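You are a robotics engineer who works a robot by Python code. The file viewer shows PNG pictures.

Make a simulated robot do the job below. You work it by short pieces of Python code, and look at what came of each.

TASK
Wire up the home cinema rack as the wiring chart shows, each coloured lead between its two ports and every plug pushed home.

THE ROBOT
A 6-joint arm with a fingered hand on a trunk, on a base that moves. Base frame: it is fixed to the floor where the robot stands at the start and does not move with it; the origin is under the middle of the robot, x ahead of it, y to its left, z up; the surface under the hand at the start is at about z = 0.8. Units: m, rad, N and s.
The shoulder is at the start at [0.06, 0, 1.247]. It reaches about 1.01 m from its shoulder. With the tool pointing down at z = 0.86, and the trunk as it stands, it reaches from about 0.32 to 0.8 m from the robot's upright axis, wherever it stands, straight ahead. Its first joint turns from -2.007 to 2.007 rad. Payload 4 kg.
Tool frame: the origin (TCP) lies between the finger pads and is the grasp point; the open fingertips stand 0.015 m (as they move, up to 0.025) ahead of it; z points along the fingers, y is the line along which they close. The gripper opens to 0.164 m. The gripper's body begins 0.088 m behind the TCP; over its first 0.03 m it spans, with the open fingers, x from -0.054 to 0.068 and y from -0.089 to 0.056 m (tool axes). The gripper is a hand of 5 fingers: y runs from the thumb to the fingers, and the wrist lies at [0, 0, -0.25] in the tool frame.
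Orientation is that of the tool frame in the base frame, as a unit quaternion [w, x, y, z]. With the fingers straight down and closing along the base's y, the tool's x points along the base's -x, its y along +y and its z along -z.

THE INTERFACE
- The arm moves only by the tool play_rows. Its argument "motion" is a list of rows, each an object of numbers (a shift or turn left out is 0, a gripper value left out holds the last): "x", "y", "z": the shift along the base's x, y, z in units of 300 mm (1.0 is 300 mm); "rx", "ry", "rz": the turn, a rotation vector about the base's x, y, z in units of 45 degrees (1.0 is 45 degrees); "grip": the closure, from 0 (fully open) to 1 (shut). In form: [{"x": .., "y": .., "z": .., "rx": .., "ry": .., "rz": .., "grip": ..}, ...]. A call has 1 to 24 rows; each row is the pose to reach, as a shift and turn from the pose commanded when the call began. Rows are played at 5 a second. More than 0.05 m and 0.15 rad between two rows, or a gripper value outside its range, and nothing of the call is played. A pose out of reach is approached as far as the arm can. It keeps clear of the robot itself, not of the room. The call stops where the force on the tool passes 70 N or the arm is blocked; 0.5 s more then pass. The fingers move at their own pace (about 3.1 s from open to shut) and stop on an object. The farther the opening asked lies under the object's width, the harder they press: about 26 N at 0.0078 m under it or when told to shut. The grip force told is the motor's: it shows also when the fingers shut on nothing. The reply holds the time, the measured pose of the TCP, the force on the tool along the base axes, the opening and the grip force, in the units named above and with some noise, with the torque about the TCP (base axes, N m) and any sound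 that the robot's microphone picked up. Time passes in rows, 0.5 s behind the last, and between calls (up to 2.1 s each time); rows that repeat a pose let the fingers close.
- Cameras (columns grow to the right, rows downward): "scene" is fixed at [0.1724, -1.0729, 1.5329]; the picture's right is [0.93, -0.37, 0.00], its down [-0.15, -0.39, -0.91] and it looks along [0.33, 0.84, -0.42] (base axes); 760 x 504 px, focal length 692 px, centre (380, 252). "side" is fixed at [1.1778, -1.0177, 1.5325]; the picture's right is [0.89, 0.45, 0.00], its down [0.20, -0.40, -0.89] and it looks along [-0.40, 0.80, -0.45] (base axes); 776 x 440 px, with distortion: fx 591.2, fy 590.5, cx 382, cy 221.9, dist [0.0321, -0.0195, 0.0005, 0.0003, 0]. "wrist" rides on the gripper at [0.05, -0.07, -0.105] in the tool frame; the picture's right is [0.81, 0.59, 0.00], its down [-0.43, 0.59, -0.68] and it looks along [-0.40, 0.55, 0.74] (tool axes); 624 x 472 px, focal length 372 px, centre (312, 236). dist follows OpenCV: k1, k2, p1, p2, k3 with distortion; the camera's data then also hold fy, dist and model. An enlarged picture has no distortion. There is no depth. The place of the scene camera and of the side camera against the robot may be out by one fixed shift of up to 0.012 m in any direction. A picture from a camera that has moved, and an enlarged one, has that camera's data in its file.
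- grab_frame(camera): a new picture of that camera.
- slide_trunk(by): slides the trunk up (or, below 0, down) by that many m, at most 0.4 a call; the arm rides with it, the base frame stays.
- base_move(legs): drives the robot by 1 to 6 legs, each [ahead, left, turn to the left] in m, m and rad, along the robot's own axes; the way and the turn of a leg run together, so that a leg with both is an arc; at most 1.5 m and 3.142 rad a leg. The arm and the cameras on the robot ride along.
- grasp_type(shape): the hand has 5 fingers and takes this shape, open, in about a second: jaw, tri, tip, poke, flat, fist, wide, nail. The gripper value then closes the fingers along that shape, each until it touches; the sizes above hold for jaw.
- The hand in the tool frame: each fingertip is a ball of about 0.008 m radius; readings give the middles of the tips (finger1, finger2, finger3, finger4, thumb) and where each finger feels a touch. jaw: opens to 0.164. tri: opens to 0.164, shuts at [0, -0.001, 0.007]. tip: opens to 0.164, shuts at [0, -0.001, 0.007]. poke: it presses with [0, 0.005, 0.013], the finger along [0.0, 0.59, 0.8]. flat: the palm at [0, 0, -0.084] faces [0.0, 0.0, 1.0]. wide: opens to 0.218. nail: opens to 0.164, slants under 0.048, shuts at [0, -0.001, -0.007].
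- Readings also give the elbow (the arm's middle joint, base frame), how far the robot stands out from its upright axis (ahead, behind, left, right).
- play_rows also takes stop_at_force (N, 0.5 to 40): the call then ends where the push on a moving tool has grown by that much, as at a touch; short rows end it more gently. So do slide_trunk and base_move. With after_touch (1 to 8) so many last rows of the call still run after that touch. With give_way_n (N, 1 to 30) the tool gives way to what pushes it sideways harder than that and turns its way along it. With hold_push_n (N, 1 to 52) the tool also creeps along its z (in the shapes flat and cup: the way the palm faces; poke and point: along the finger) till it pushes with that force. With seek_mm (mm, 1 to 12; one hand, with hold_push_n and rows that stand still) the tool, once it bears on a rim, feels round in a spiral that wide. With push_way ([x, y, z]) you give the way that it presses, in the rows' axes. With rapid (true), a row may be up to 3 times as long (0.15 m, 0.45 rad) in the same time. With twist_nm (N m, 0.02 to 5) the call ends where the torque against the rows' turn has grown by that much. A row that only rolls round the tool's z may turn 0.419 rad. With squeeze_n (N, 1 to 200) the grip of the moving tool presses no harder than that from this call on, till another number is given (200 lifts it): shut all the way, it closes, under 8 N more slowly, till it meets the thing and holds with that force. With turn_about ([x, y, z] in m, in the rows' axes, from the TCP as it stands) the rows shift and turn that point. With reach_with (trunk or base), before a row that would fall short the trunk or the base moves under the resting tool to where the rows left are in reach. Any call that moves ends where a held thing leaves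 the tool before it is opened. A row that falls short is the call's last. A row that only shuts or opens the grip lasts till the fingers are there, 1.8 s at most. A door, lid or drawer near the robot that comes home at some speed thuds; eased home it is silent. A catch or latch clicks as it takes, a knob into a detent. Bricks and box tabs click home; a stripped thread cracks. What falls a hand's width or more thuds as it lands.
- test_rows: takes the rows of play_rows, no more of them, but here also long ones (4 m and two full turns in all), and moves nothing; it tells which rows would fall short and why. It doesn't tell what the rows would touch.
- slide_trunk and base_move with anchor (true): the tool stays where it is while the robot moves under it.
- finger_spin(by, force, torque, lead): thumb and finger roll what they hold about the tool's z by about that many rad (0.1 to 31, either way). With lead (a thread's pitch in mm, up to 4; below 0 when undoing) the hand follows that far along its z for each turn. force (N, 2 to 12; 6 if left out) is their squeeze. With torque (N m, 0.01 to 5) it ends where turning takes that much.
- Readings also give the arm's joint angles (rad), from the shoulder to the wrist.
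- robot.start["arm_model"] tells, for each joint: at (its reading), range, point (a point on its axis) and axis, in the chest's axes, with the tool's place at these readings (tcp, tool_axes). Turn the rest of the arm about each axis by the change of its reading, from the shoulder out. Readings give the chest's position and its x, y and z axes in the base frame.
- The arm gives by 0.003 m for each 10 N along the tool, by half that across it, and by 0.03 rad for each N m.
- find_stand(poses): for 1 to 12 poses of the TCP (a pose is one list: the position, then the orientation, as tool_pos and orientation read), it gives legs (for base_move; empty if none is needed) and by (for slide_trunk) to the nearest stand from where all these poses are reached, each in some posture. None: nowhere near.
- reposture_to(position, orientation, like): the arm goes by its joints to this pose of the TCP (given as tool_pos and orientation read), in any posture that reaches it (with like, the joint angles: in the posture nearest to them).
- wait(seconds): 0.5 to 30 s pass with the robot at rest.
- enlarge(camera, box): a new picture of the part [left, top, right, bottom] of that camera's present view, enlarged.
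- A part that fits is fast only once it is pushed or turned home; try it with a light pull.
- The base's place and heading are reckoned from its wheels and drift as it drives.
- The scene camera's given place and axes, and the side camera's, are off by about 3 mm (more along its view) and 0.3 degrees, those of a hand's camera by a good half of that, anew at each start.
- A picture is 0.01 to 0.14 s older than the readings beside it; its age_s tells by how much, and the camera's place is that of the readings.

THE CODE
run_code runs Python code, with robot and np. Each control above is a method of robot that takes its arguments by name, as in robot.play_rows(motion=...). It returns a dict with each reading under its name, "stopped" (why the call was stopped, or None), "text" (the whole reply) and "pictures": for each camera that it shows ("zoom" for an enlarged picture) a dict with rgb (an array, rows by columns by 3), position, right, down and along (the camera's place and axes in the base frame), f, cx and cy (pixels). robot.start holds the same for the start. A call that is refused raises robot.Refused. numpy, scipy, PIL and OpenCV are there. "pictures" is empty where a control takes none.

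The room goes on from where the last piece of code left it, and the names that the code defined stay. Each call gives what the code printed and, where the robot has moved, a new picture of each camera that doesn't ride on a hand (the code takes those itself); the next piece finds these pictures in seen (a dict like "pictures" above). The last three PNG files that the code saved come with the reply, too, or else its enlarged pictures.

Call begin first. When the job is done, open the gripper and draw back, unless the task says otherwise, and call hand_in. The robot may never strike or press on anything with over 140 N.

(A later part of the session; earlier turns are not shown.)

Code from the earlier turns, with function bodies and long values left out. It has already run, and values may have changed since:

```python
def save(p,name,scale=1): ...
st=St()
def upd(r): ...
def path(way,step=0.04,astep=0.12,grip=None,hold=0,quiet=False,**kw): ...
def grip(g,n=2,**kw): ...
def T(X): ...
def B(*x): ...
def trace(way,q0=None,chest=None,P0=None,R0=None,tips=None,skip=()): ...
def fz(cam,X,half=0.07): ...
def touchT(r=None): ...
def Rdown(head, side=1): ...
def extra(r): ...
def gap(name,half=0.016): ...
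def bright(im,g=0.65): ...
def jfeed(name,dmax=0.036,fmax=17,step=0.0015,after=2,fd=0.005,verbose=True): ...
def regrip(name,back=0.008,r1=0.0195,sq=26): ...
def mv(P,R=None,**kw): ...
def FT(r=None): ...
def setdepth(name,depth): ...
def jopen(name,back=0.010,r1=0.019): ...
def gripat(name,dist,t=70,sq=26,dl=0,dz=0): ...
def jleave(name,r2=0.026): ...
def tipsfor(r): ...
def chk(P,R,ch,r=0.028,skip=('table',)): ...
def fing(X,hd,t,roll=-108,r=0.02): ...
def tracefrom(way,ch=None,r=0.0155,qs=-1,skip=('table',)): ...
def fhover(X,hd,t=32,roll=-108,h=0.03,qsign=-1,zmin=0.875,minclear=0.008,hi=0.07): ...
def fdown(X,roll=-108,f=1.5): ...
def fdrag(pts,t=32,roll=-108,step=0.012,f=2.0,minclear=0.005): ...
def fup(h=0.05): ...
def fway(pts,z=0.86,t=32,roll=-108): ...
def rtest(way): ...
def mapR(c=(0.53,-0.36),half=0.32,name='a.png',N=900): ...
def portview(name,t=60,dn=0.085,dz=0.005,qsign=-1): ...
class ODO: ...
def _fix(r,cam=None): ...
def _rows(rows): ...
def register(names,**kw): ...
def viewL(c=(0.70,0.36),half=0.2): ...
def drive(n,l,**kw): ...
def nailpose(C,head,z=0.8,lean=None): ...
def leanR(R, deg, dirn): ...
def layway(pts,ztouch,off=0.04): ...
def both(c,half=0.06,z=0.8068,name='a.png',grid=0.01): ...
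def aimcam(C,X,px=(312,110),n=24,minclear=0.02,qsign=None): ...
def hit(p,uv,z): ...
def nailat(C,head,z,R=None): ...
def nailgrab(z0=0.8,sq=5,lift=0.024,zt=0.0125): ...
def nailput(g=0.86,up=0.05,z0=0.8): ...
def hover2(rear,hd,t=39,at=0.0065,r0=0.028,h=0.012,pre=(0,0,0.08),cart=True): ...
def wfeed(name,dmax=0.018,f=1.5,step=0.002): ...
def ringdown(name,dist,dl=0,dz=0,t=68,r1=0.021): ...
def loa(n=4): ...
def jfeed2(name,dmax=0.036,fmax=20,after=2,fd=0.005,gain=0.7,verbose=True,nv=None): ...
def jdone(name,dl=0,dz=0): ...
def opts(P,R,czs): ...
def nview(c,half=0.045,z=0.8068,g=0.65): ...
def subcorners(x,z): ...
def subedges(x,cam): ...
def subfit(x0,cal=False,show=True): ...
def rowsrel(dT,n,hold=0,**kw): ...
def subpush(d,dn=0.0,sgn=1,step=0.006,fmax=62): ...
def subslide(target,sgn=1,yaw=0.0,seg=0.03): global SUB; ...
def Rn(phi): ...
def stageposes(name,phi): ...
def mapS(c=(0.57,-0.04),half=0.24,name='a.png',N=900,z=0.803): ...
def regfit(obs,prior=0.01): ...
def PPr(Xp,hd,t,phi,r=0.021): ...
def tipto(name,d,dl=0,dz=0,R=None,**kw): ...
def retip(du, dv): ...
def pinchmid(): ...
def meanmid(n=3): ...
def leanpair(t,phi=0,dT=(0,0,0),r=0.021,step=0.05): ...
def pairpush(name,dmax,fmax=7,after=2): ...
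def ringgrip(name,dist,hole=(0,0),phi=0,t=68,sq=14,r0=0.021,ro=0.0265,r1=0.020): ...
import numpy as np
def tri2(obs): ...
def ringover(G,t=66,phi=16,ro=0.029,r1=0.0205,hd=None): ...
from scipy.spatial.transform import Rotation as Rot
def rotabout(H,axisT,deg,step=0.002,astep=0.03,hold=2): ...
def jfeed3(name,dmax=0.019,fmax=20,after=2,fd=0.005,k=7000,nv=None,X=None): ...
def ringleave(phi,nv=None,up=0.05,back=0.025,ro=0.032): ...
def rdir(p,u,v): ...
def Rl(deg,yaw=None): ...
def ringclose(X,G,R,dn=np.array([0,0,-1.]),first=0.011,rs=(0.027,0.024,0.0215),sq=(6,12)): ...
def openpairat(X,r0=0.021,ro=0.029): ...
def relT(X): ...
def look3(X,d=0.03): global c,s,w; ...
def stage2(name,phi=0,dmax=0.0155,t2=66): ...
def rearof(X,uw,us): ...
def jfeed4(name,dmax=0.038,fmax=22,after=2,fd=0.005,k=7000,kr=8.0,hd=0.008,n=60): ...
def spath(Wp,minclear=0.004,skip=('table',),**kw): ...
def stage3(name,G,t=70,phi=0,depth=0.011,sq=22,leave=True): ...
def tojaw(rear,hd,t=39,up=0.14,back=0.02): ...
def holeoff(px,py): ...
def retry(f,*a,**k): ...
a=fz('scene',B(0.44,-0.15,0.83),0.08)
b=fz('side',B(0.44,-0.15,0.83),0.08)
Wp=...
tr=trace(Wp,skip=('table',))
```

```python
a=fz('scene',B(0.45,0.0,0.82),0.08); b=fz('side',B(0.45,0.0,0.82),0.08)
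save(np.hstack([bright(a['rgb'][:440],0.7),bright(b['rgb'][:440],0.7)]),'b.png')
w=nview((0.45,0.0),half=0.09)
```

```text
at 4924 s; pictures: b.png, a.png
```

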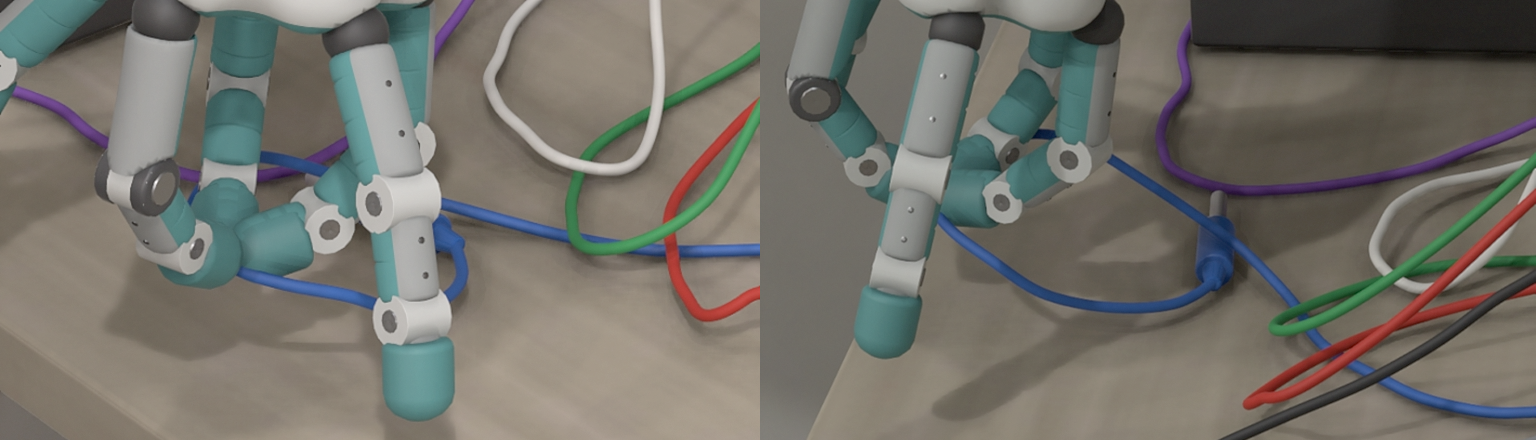

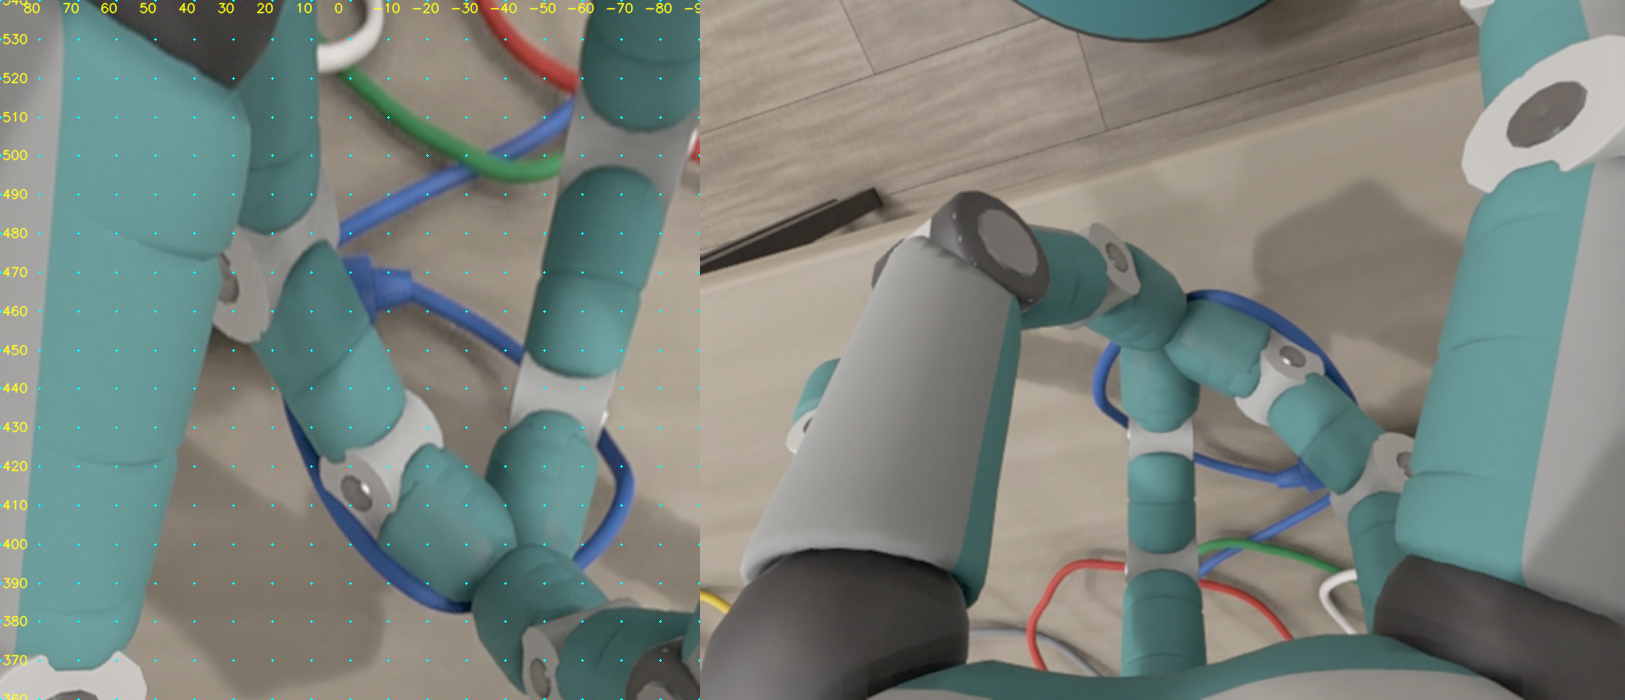

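```python
Wp=[(B(0.355,-0.12,0.86),leanR(Rdown(110),14,180)),(B(0.365,-0.20,0.86),leanR(Rdown(105),10,180))]
spath(Wp,step=0.005,hold=2)
a=fz('scene',B(0.44,-0.12,0.82),0.1); b=fz('side',B(0.44,-0.12,0.82),0.1)
save(np.hstack([bright(a['rgb'][:440],0.7),bright(b['rgb'][:440],0.7)]),'b.png')
```

```text
[-0.1 -0.3 -0.2] []  | [ 0.4 -0.2  0.2] []  |
at 4932 s; pictures: scene, side, b.png
```

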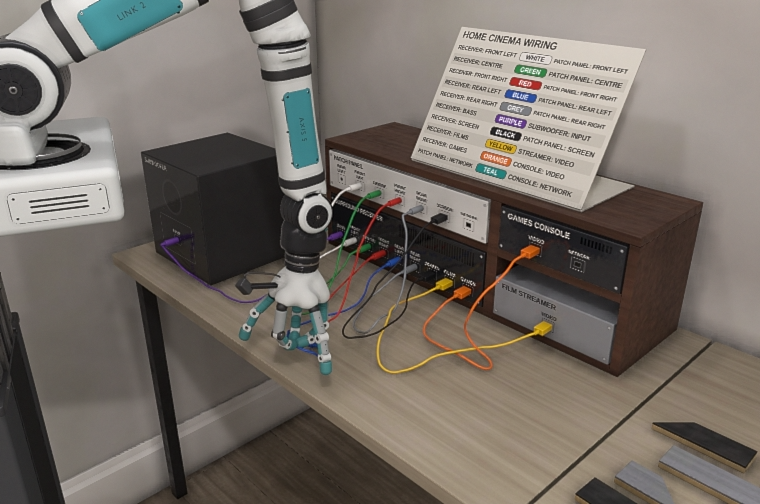

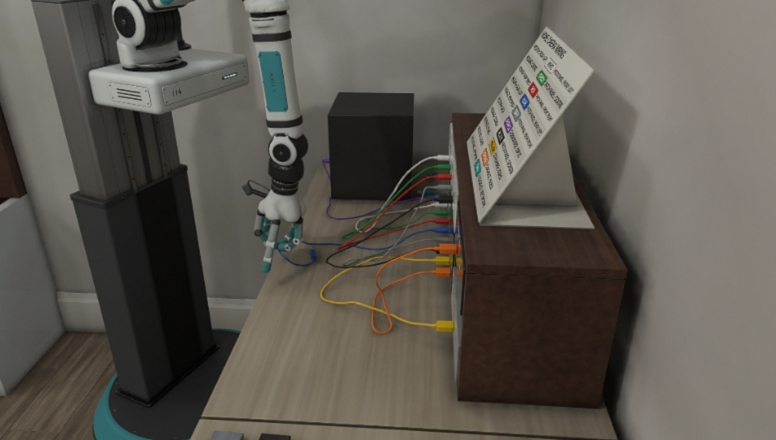

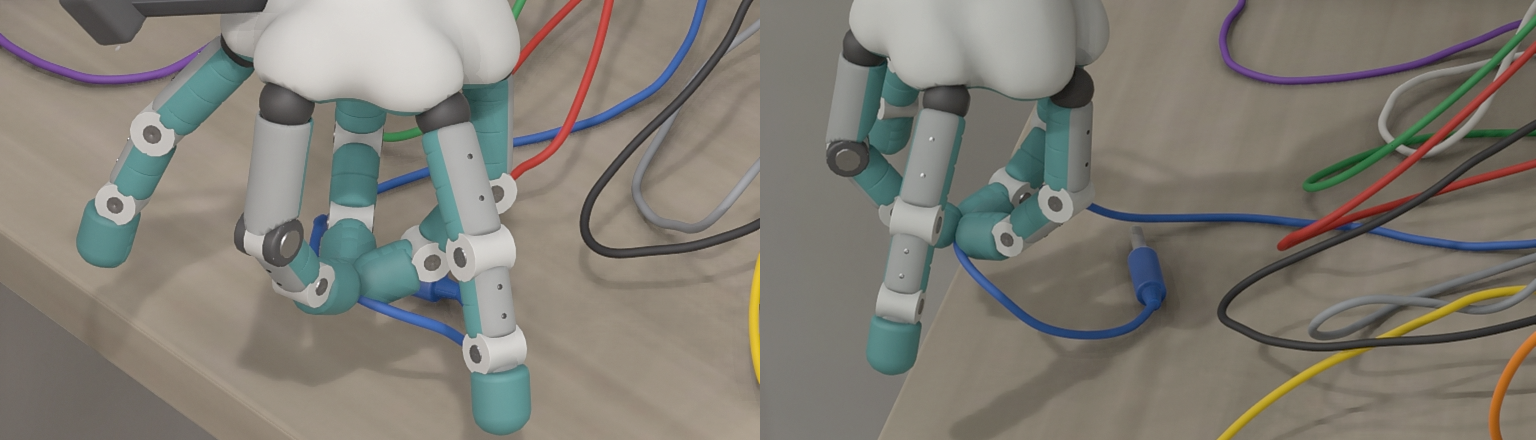

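```python
spath([(B(0.378,-0.215,0.835),Rdown(105))],step=0.005,hold=1)
nailput(g=0.87,up=0.07)
spath([(B(0.43,-0.20,0.90),Rdown(100))],step=0.01,hold=2)
w=nview((0.44,-0.17),half=0.08); mapS((0.47,-0.15),0.14,'b.png')
```

```text
[ 0.   1.  -0.2] []  | 
down [-0.4  2.   4. ] [0.804  0.8153 0.8157 0.8057 0.8145] [4]
0.0214 [] None
[]
[-0.   0.2 -0.4] []  |
at 4949 s; pictures: scene, side, a.png, b.png
```

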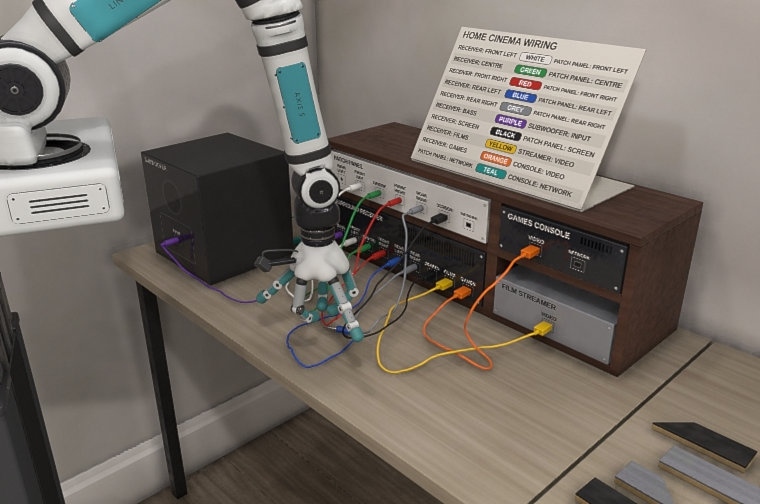

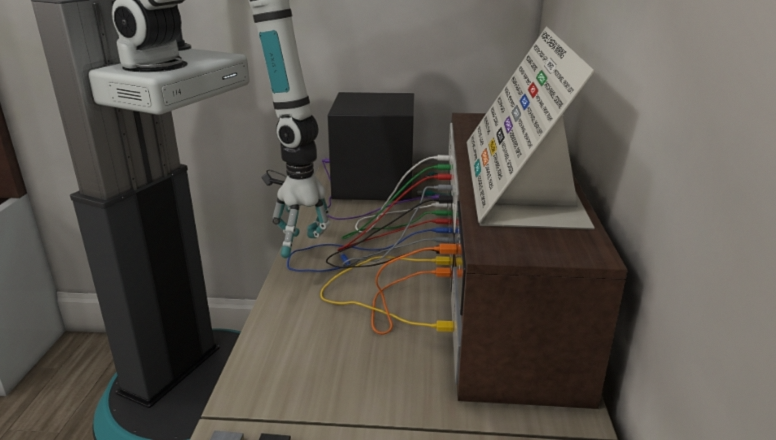

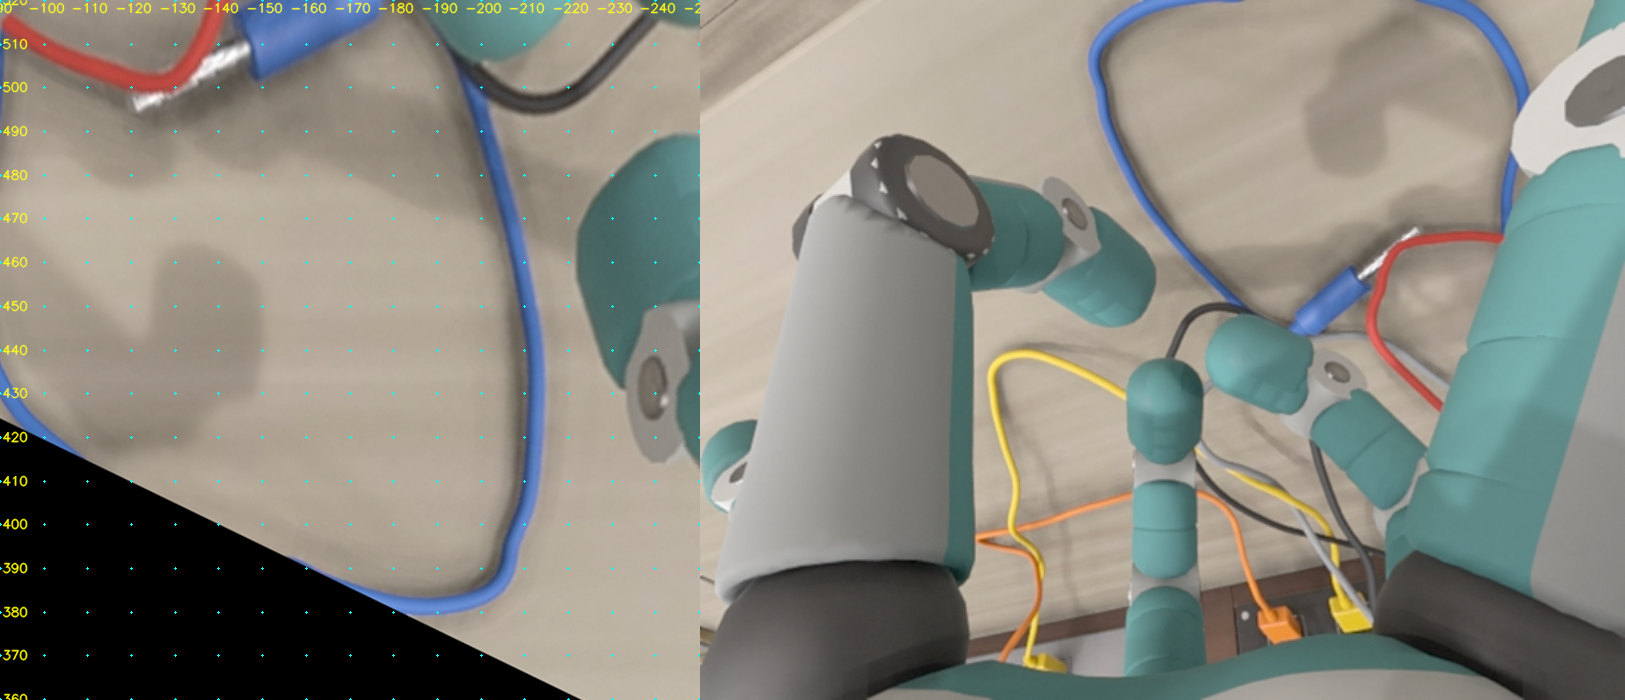

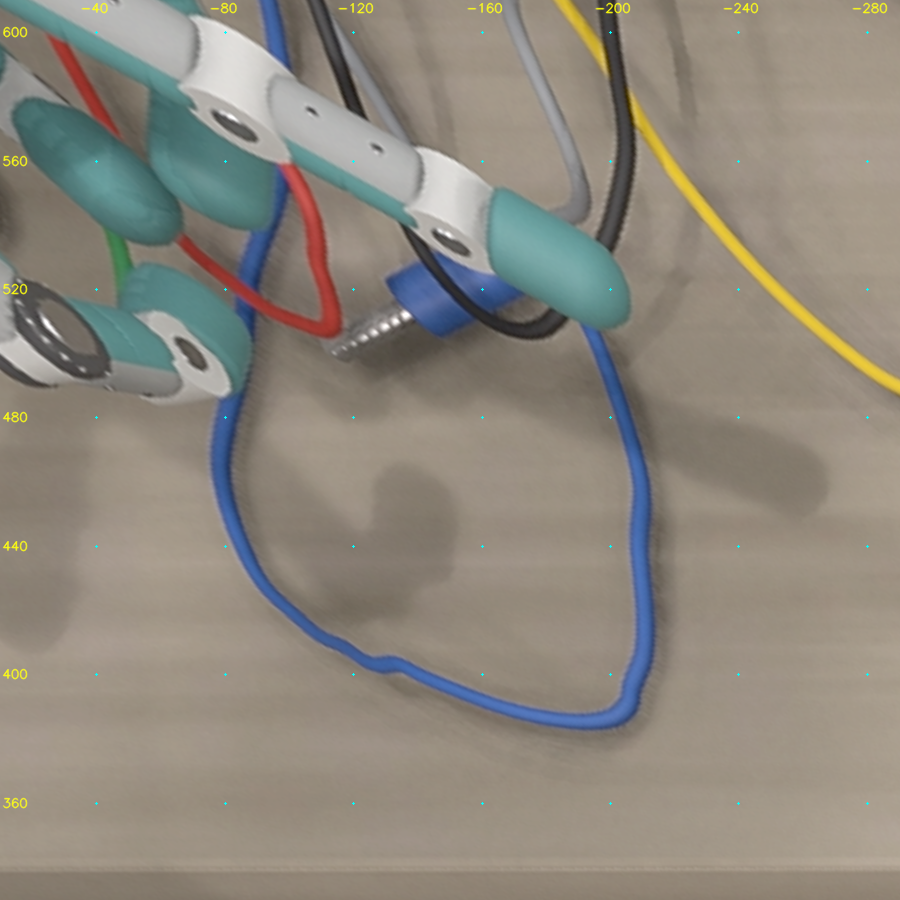

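```python
C=(0.462,-0.2075); hd=188
spath([(B(0.44,-0.24,0.93),Rdown(140)),(B(0.45,-0.22,0.90),Rdown(hd))],step=0.012)
grip(0.89,2,squeeze_n=200)
nailat(C,hd,0.86); w=nview((0.47,-0.2),z=0.802)
```

```text
[ 0.4 -0.5  0.8] []  | [-0.3  0.6  1. ] []  |
at 4956 s; pictures: scene, side, a.png
```

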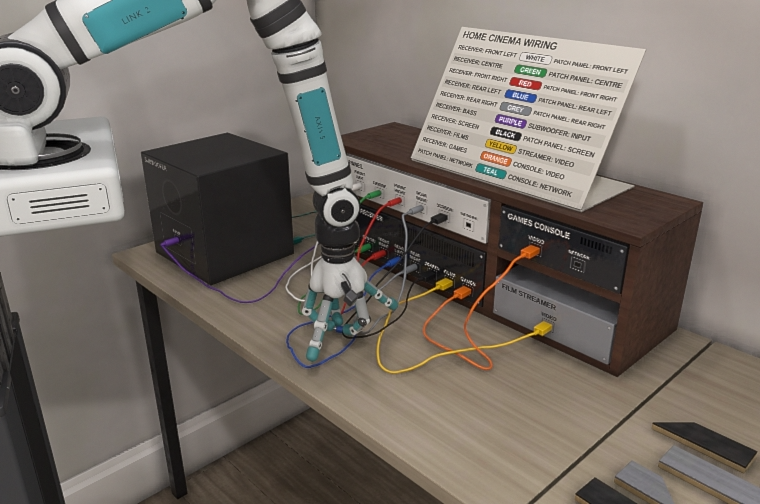

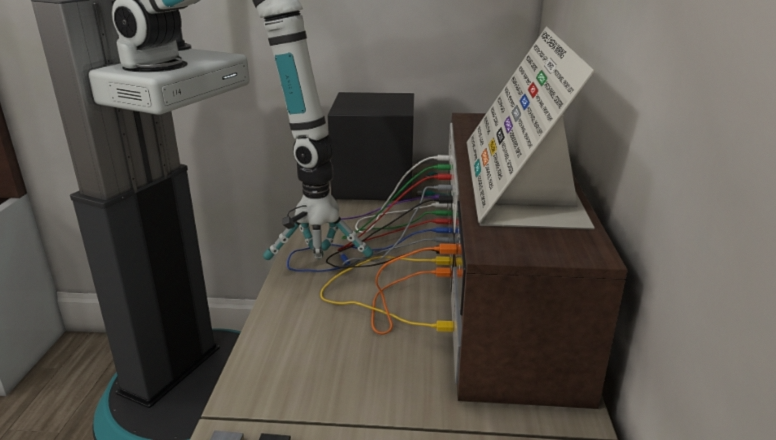

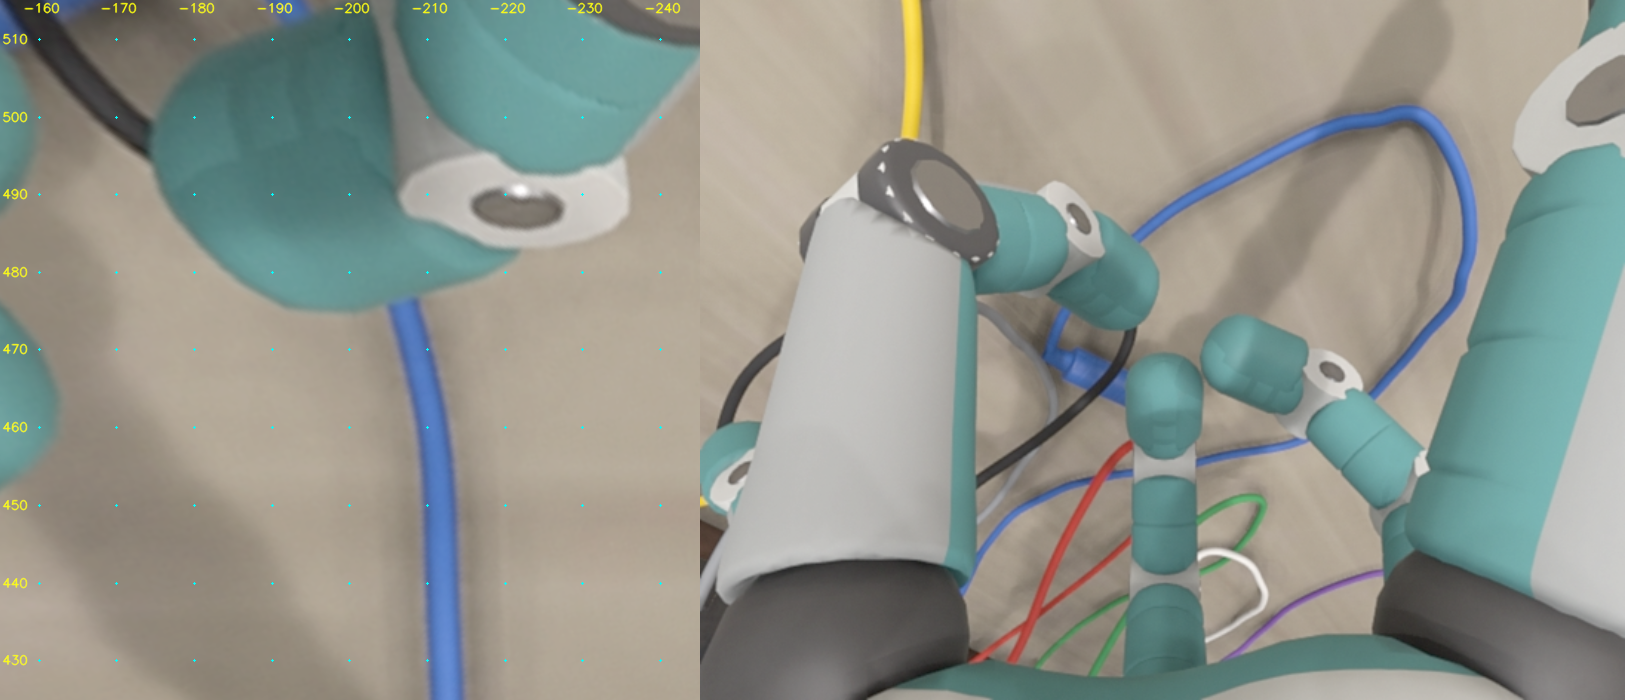

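```python
C=(0.456,-0.2112); hd=180
nailat(C,hd,0.83); nailgrab(0.8,lift=0.016)
r=upd(robot.play_rows(motion=[{'grip':1.0}]*2,squeeze_n=9)); print(r['opening'],r['grip_force'],touchT())
spath([(B(0.41,-0.225,0.825),leanR(Rdown(178),3,180)),(B(0.365,-0.235,0.835),leanR(Rdown(175),8,180))],step=0.005,hold=2)
a=fz('scene',B(0.44,-0.2,0.82),0.09); b=fz('side',B(0.44,-0.2,0.82),0.09)
save(np.hstack([bright(a['rgb'][:440],0.7),bright(b['rgb'][:440],0.7)]),'b.png')
```

```text
down [-0.1  0.9  4.8] [0.8103 0.8068 0.8073 0.8092 0.8072] [2, 3]
0.0 5.4 [0.5 1.4 6.1] [] None
0.0 4.8 [-0.2 -0.2  0.1] {} None
0.0 8.8 {}
[ 0.8 -0.6  0.4] []  | [16.   5.   2.4] []  |
at 4976 s; pictures: scene, side, b.png
```

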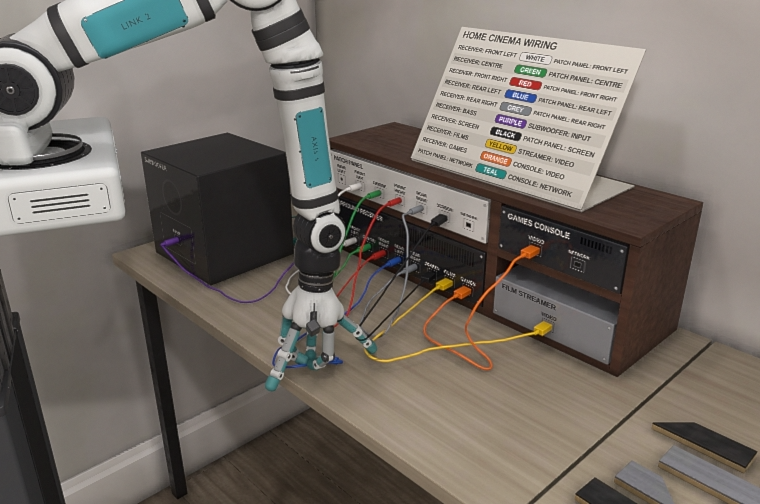

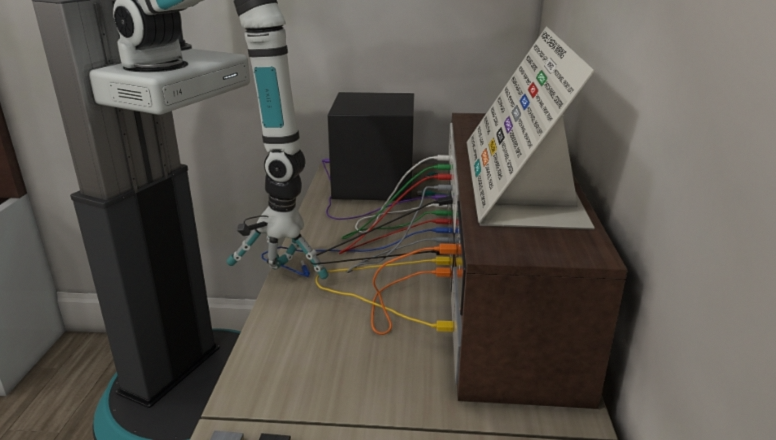

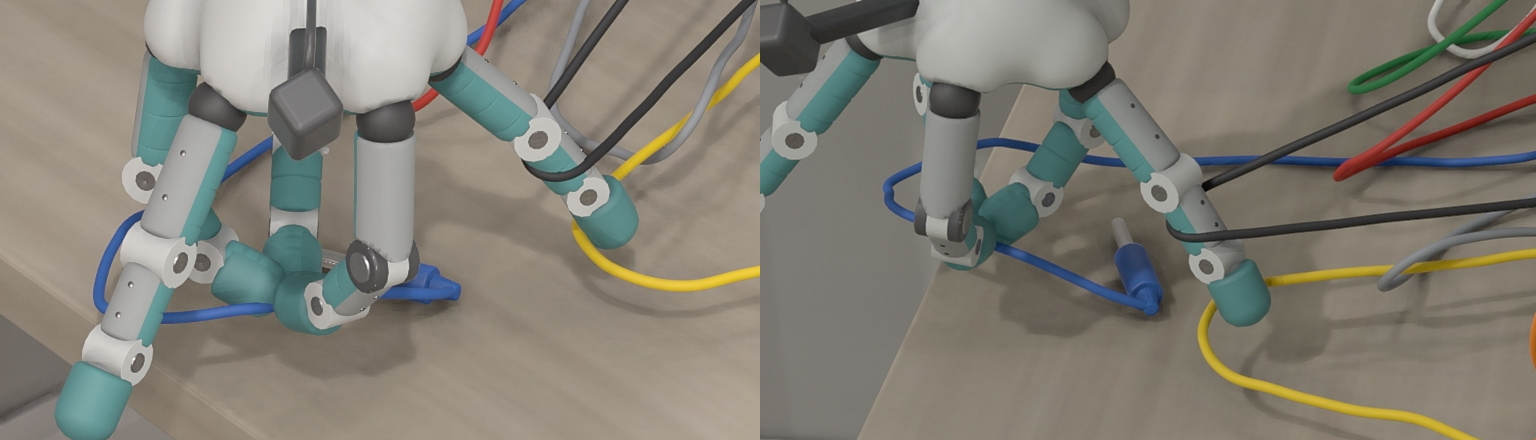

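```python
r=mv(st.P+B(0.04,0.005,0.005),step=0.012,hold=2); print(FT(),extra(r))
r=mv(st.P+B(0.015,0.0,0.055),step=0.008,hold=2); print(FT(),extra(r))
a=fz('scene',B(0.5,-0.22,0.85),0.1); b=fz('side',B(0.5,-0.22,0.85),0.1)
save(np.hstack([bright(a['rgb'][:440],0.7),bright(b['rgb'][:440],0.7)]),'b.png')
save(np.vstack([bright(gap('rSCR',0.024),0.7),bright(gap('pSCR',0.024),0.7)]),'a.png')
```

```text
[ 0.1847 -0.2903  0.09  ] []
[-0.1233  0.3087  0.54  ] []
at 4980 s; pictures: scene, side, b.png, a.png
```

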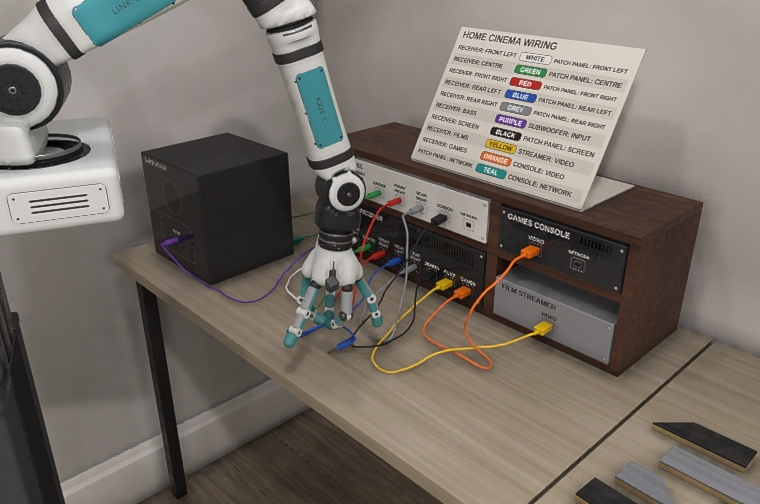

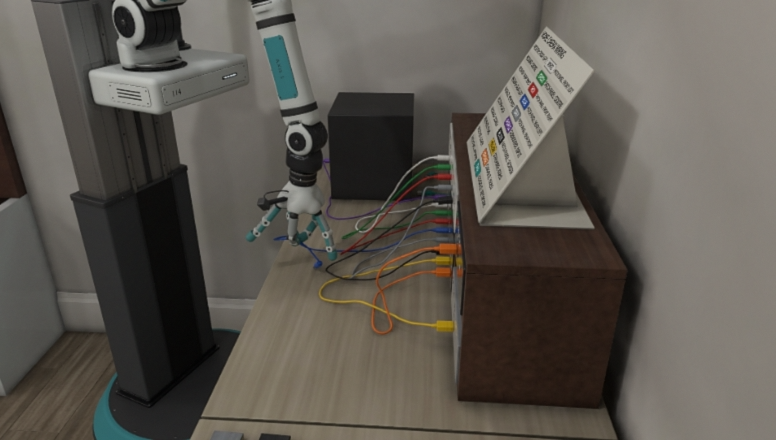

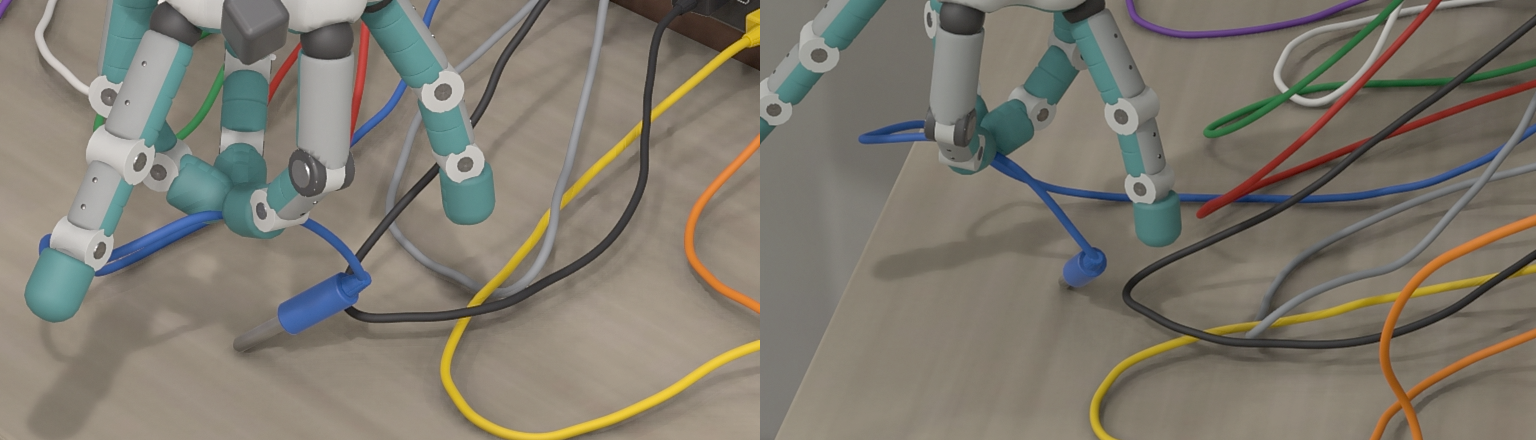

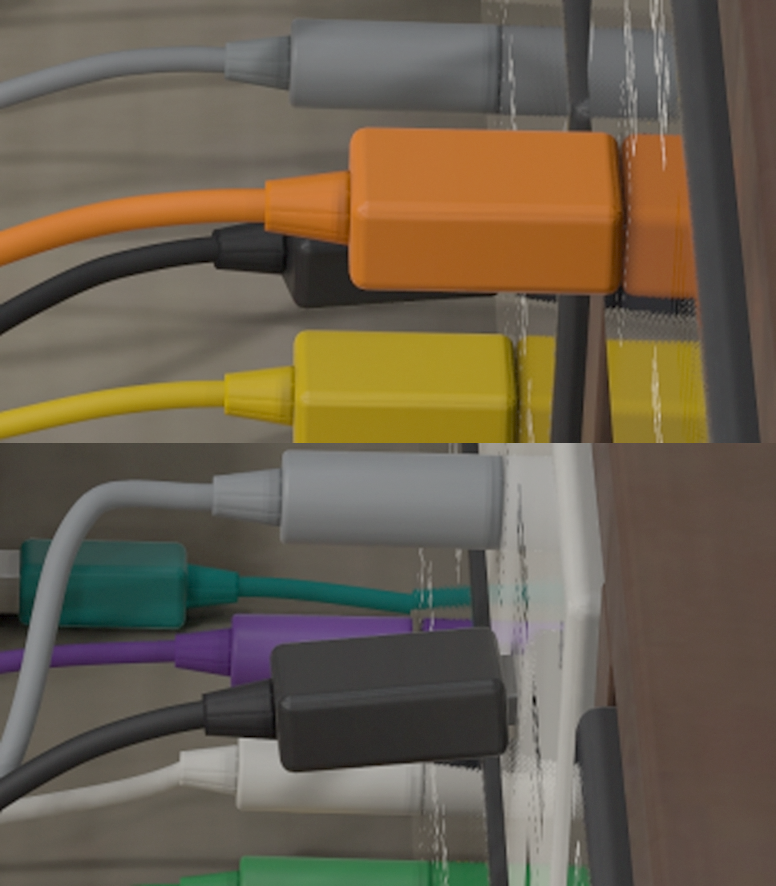

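```python
def wpath(Wp,flim=2.5,step=0.008,astep=0.08,minclear=0.004,skip=('table',),seg=0.03):
    # checked path in short pieces, stops where a pull is felt
    tr=trace(Wp,skip=skip)
    if tr['margin']<0.02 or any(v[0]<minclear for v in tr['clear'].values()): raise Exception('bad %s'%tr)
    for P,R in Wp:
        P0,R0=st.P.copy(),st.R.copy(); rv=Rot.from_matrix(R@R0.T).as_rotvec()
        n=max(1,int(np.ceil(max(np.linalg.norm(P-P0)/seg,np.linalg.norm(rv)/0.35))))
        for i in range(1,n+1):
            r=path([(P0+(P-P0)*i/n,Rot.from_rotvec(rv*i/n).as_matrix()@R0)],quiet=True,step=step,astep=astep,hold=0); F=FT()
            if np.linalg.norm(F)>flim:
                F=T(upd(robot.wait(seconds=0.5))['mean force']) if 'mean force' in st.r or True else F
                if np.linalg.norm(F)>flim*0.7: raise Exception('pull %s at %s'%(F.round(1),T(st.P).round(3)))
        print(FT().round(1),list(touchT()),end=' | ')
    print()
upd(robot.wait(seconds=0.5)); print([k for k in st.r.keys()])
wpath([(B(0.41,-0.23,0.93),leanR(Rdown(150),5,180)),(B(0.395,-0.26,0.935),leanR(Rdown(100),5,180))])
robot.wait(seconds=1.5)
a=fz('scene',B(0.42,-0.27,0.86),0.1); b=fz('side',B(0.42,-0.27,0.86),0.1)
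save(np.hstack([bright(a['rgb'][:440],0.7),bright(b['rgb'][:440],0.7)]),'b.png')
```

```text
['stopped', 'text', 'time', 'tool_pos', 'orientation', 'force', 'mean force', 'moment', 'opening', 'grip_force', 'shape', 'fingertips', 'joint angles', 'elbow', 'trunk travel left (down, up)', 'robot x, y, heading', 'stands out', 'chest position', 'chest axes', 'pictures']
[-0.2  0.4  0.4] [] | [ 0.2  0.  -0.5] [] |
at 4988 s; pictures: scene, side, b.png
```

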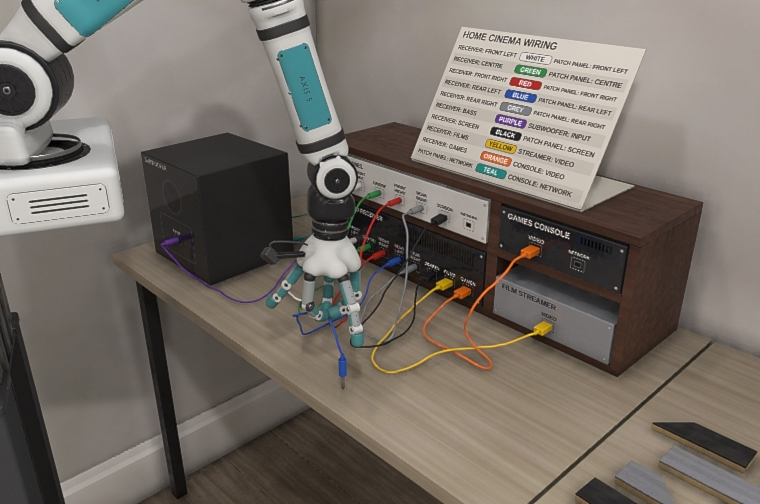

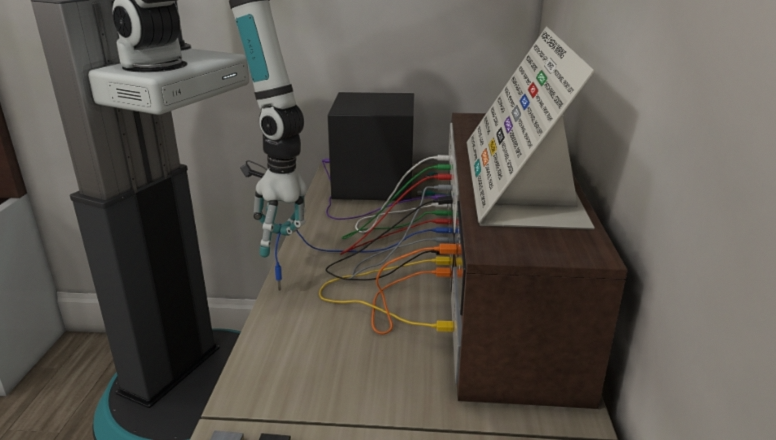

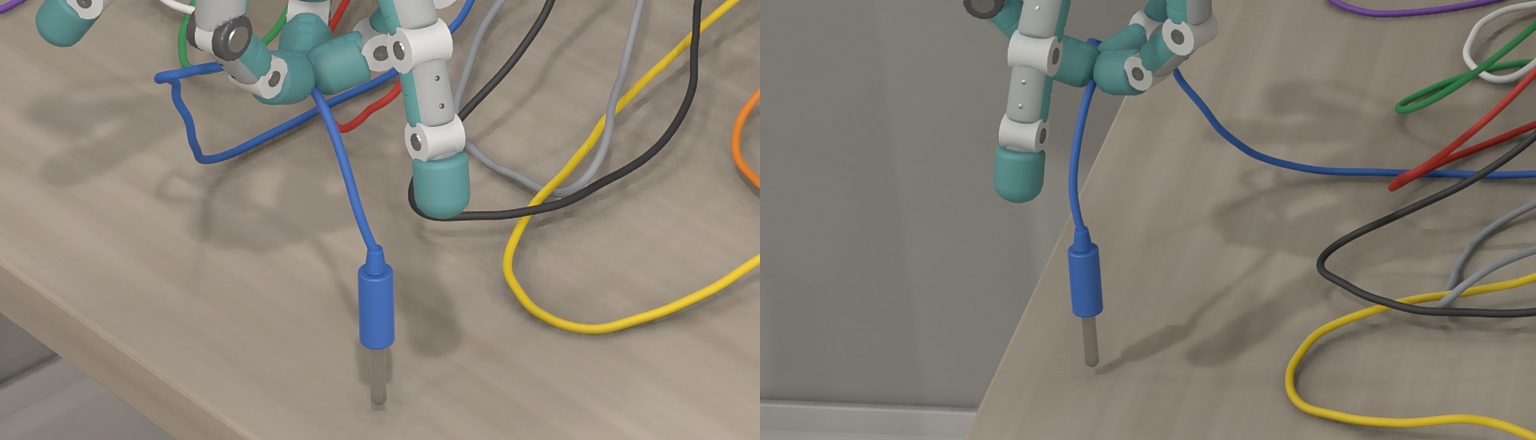

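```python
R_=leanR(Rdown(100),5,180)
wpath([(B(0.393,-0.27,0.935),R_),(B(0.393,-0.27,0.926),R_),(B(0.412,-0.245,0.918),R_),(B(0.425,-0.21,0.895),R_),(B(0.42,-0.18,0.855),Rdown(97))],step=0.004)
a=fz('scene',B(0.42,-0.22,0.83),0.1); b=fz('side',B(0.42,-0.22,0.83),0.1)
save(np.hstack([bright(a['rgb'][:440],0.7),bright(b['rgb'][:440],0.7)]),'b.png')
```

```text
[-0.1 -0.6  0.9] [] | [ 0.8  0.  -0.5] [] | [ 0.2 -0.1  0.1] [] | [-0.   0.5 -0.3] [] | [-0.3  0.2 -0.4] [] |
at 5000 s; pictures: scene, side, b.png
```

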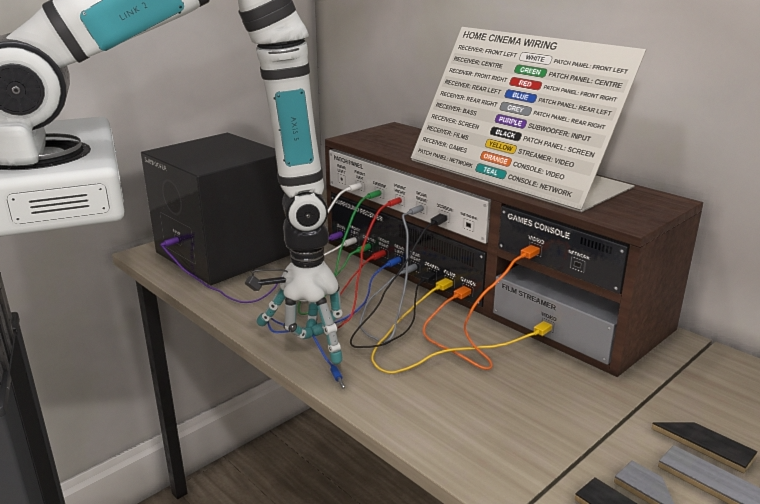

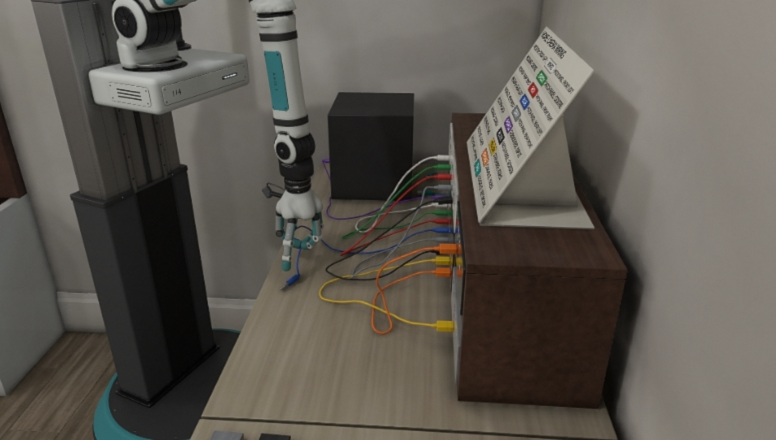

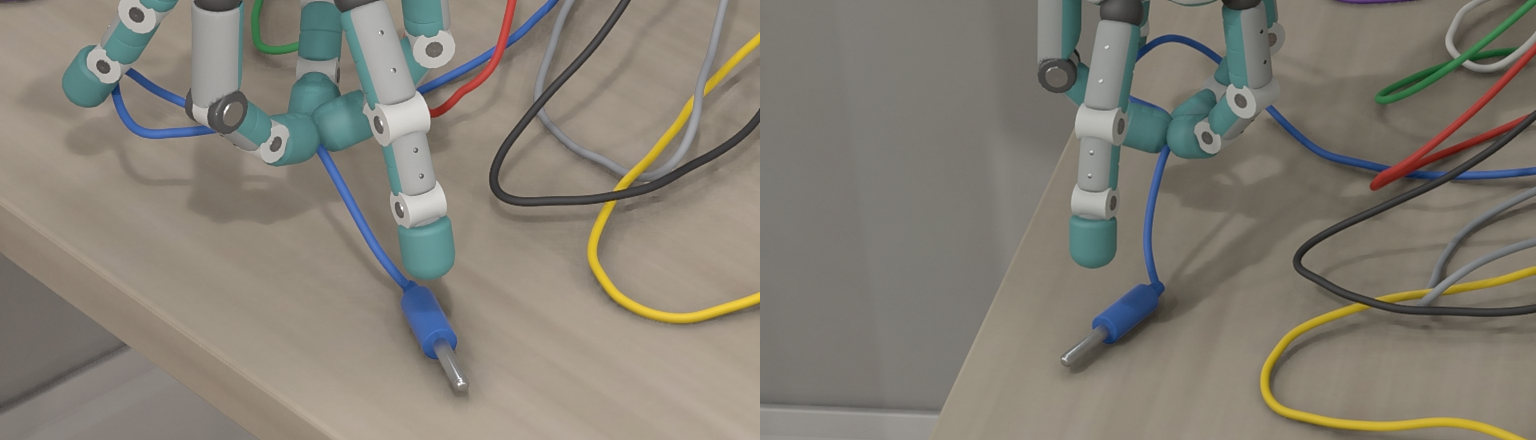

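```python
wpath([(B(0.415,-0.165,0.83),Rdown(97))],step=0.004)
nailput(g=0.87,up=0.07)
wpath([(B(0.42,-0.2,0.98),Rdown(97))],step=0.015,seg=0.1)
mapS((0.47,-0.18),0.17,'b.png'); both((0.41,-0.26),0.06,name='a.png')
```

```text
[-0.1  0.  -0.5] [] | 
down [0.8 0.1 2.3] [0.8087 0.8152 0.8148 0.8054 0.8147] [4]
0.0221 [] None
[]
[-0.7  0.3  0.6] [] |
at 5014 s; pictures: scene, side, b.png, a.png
```

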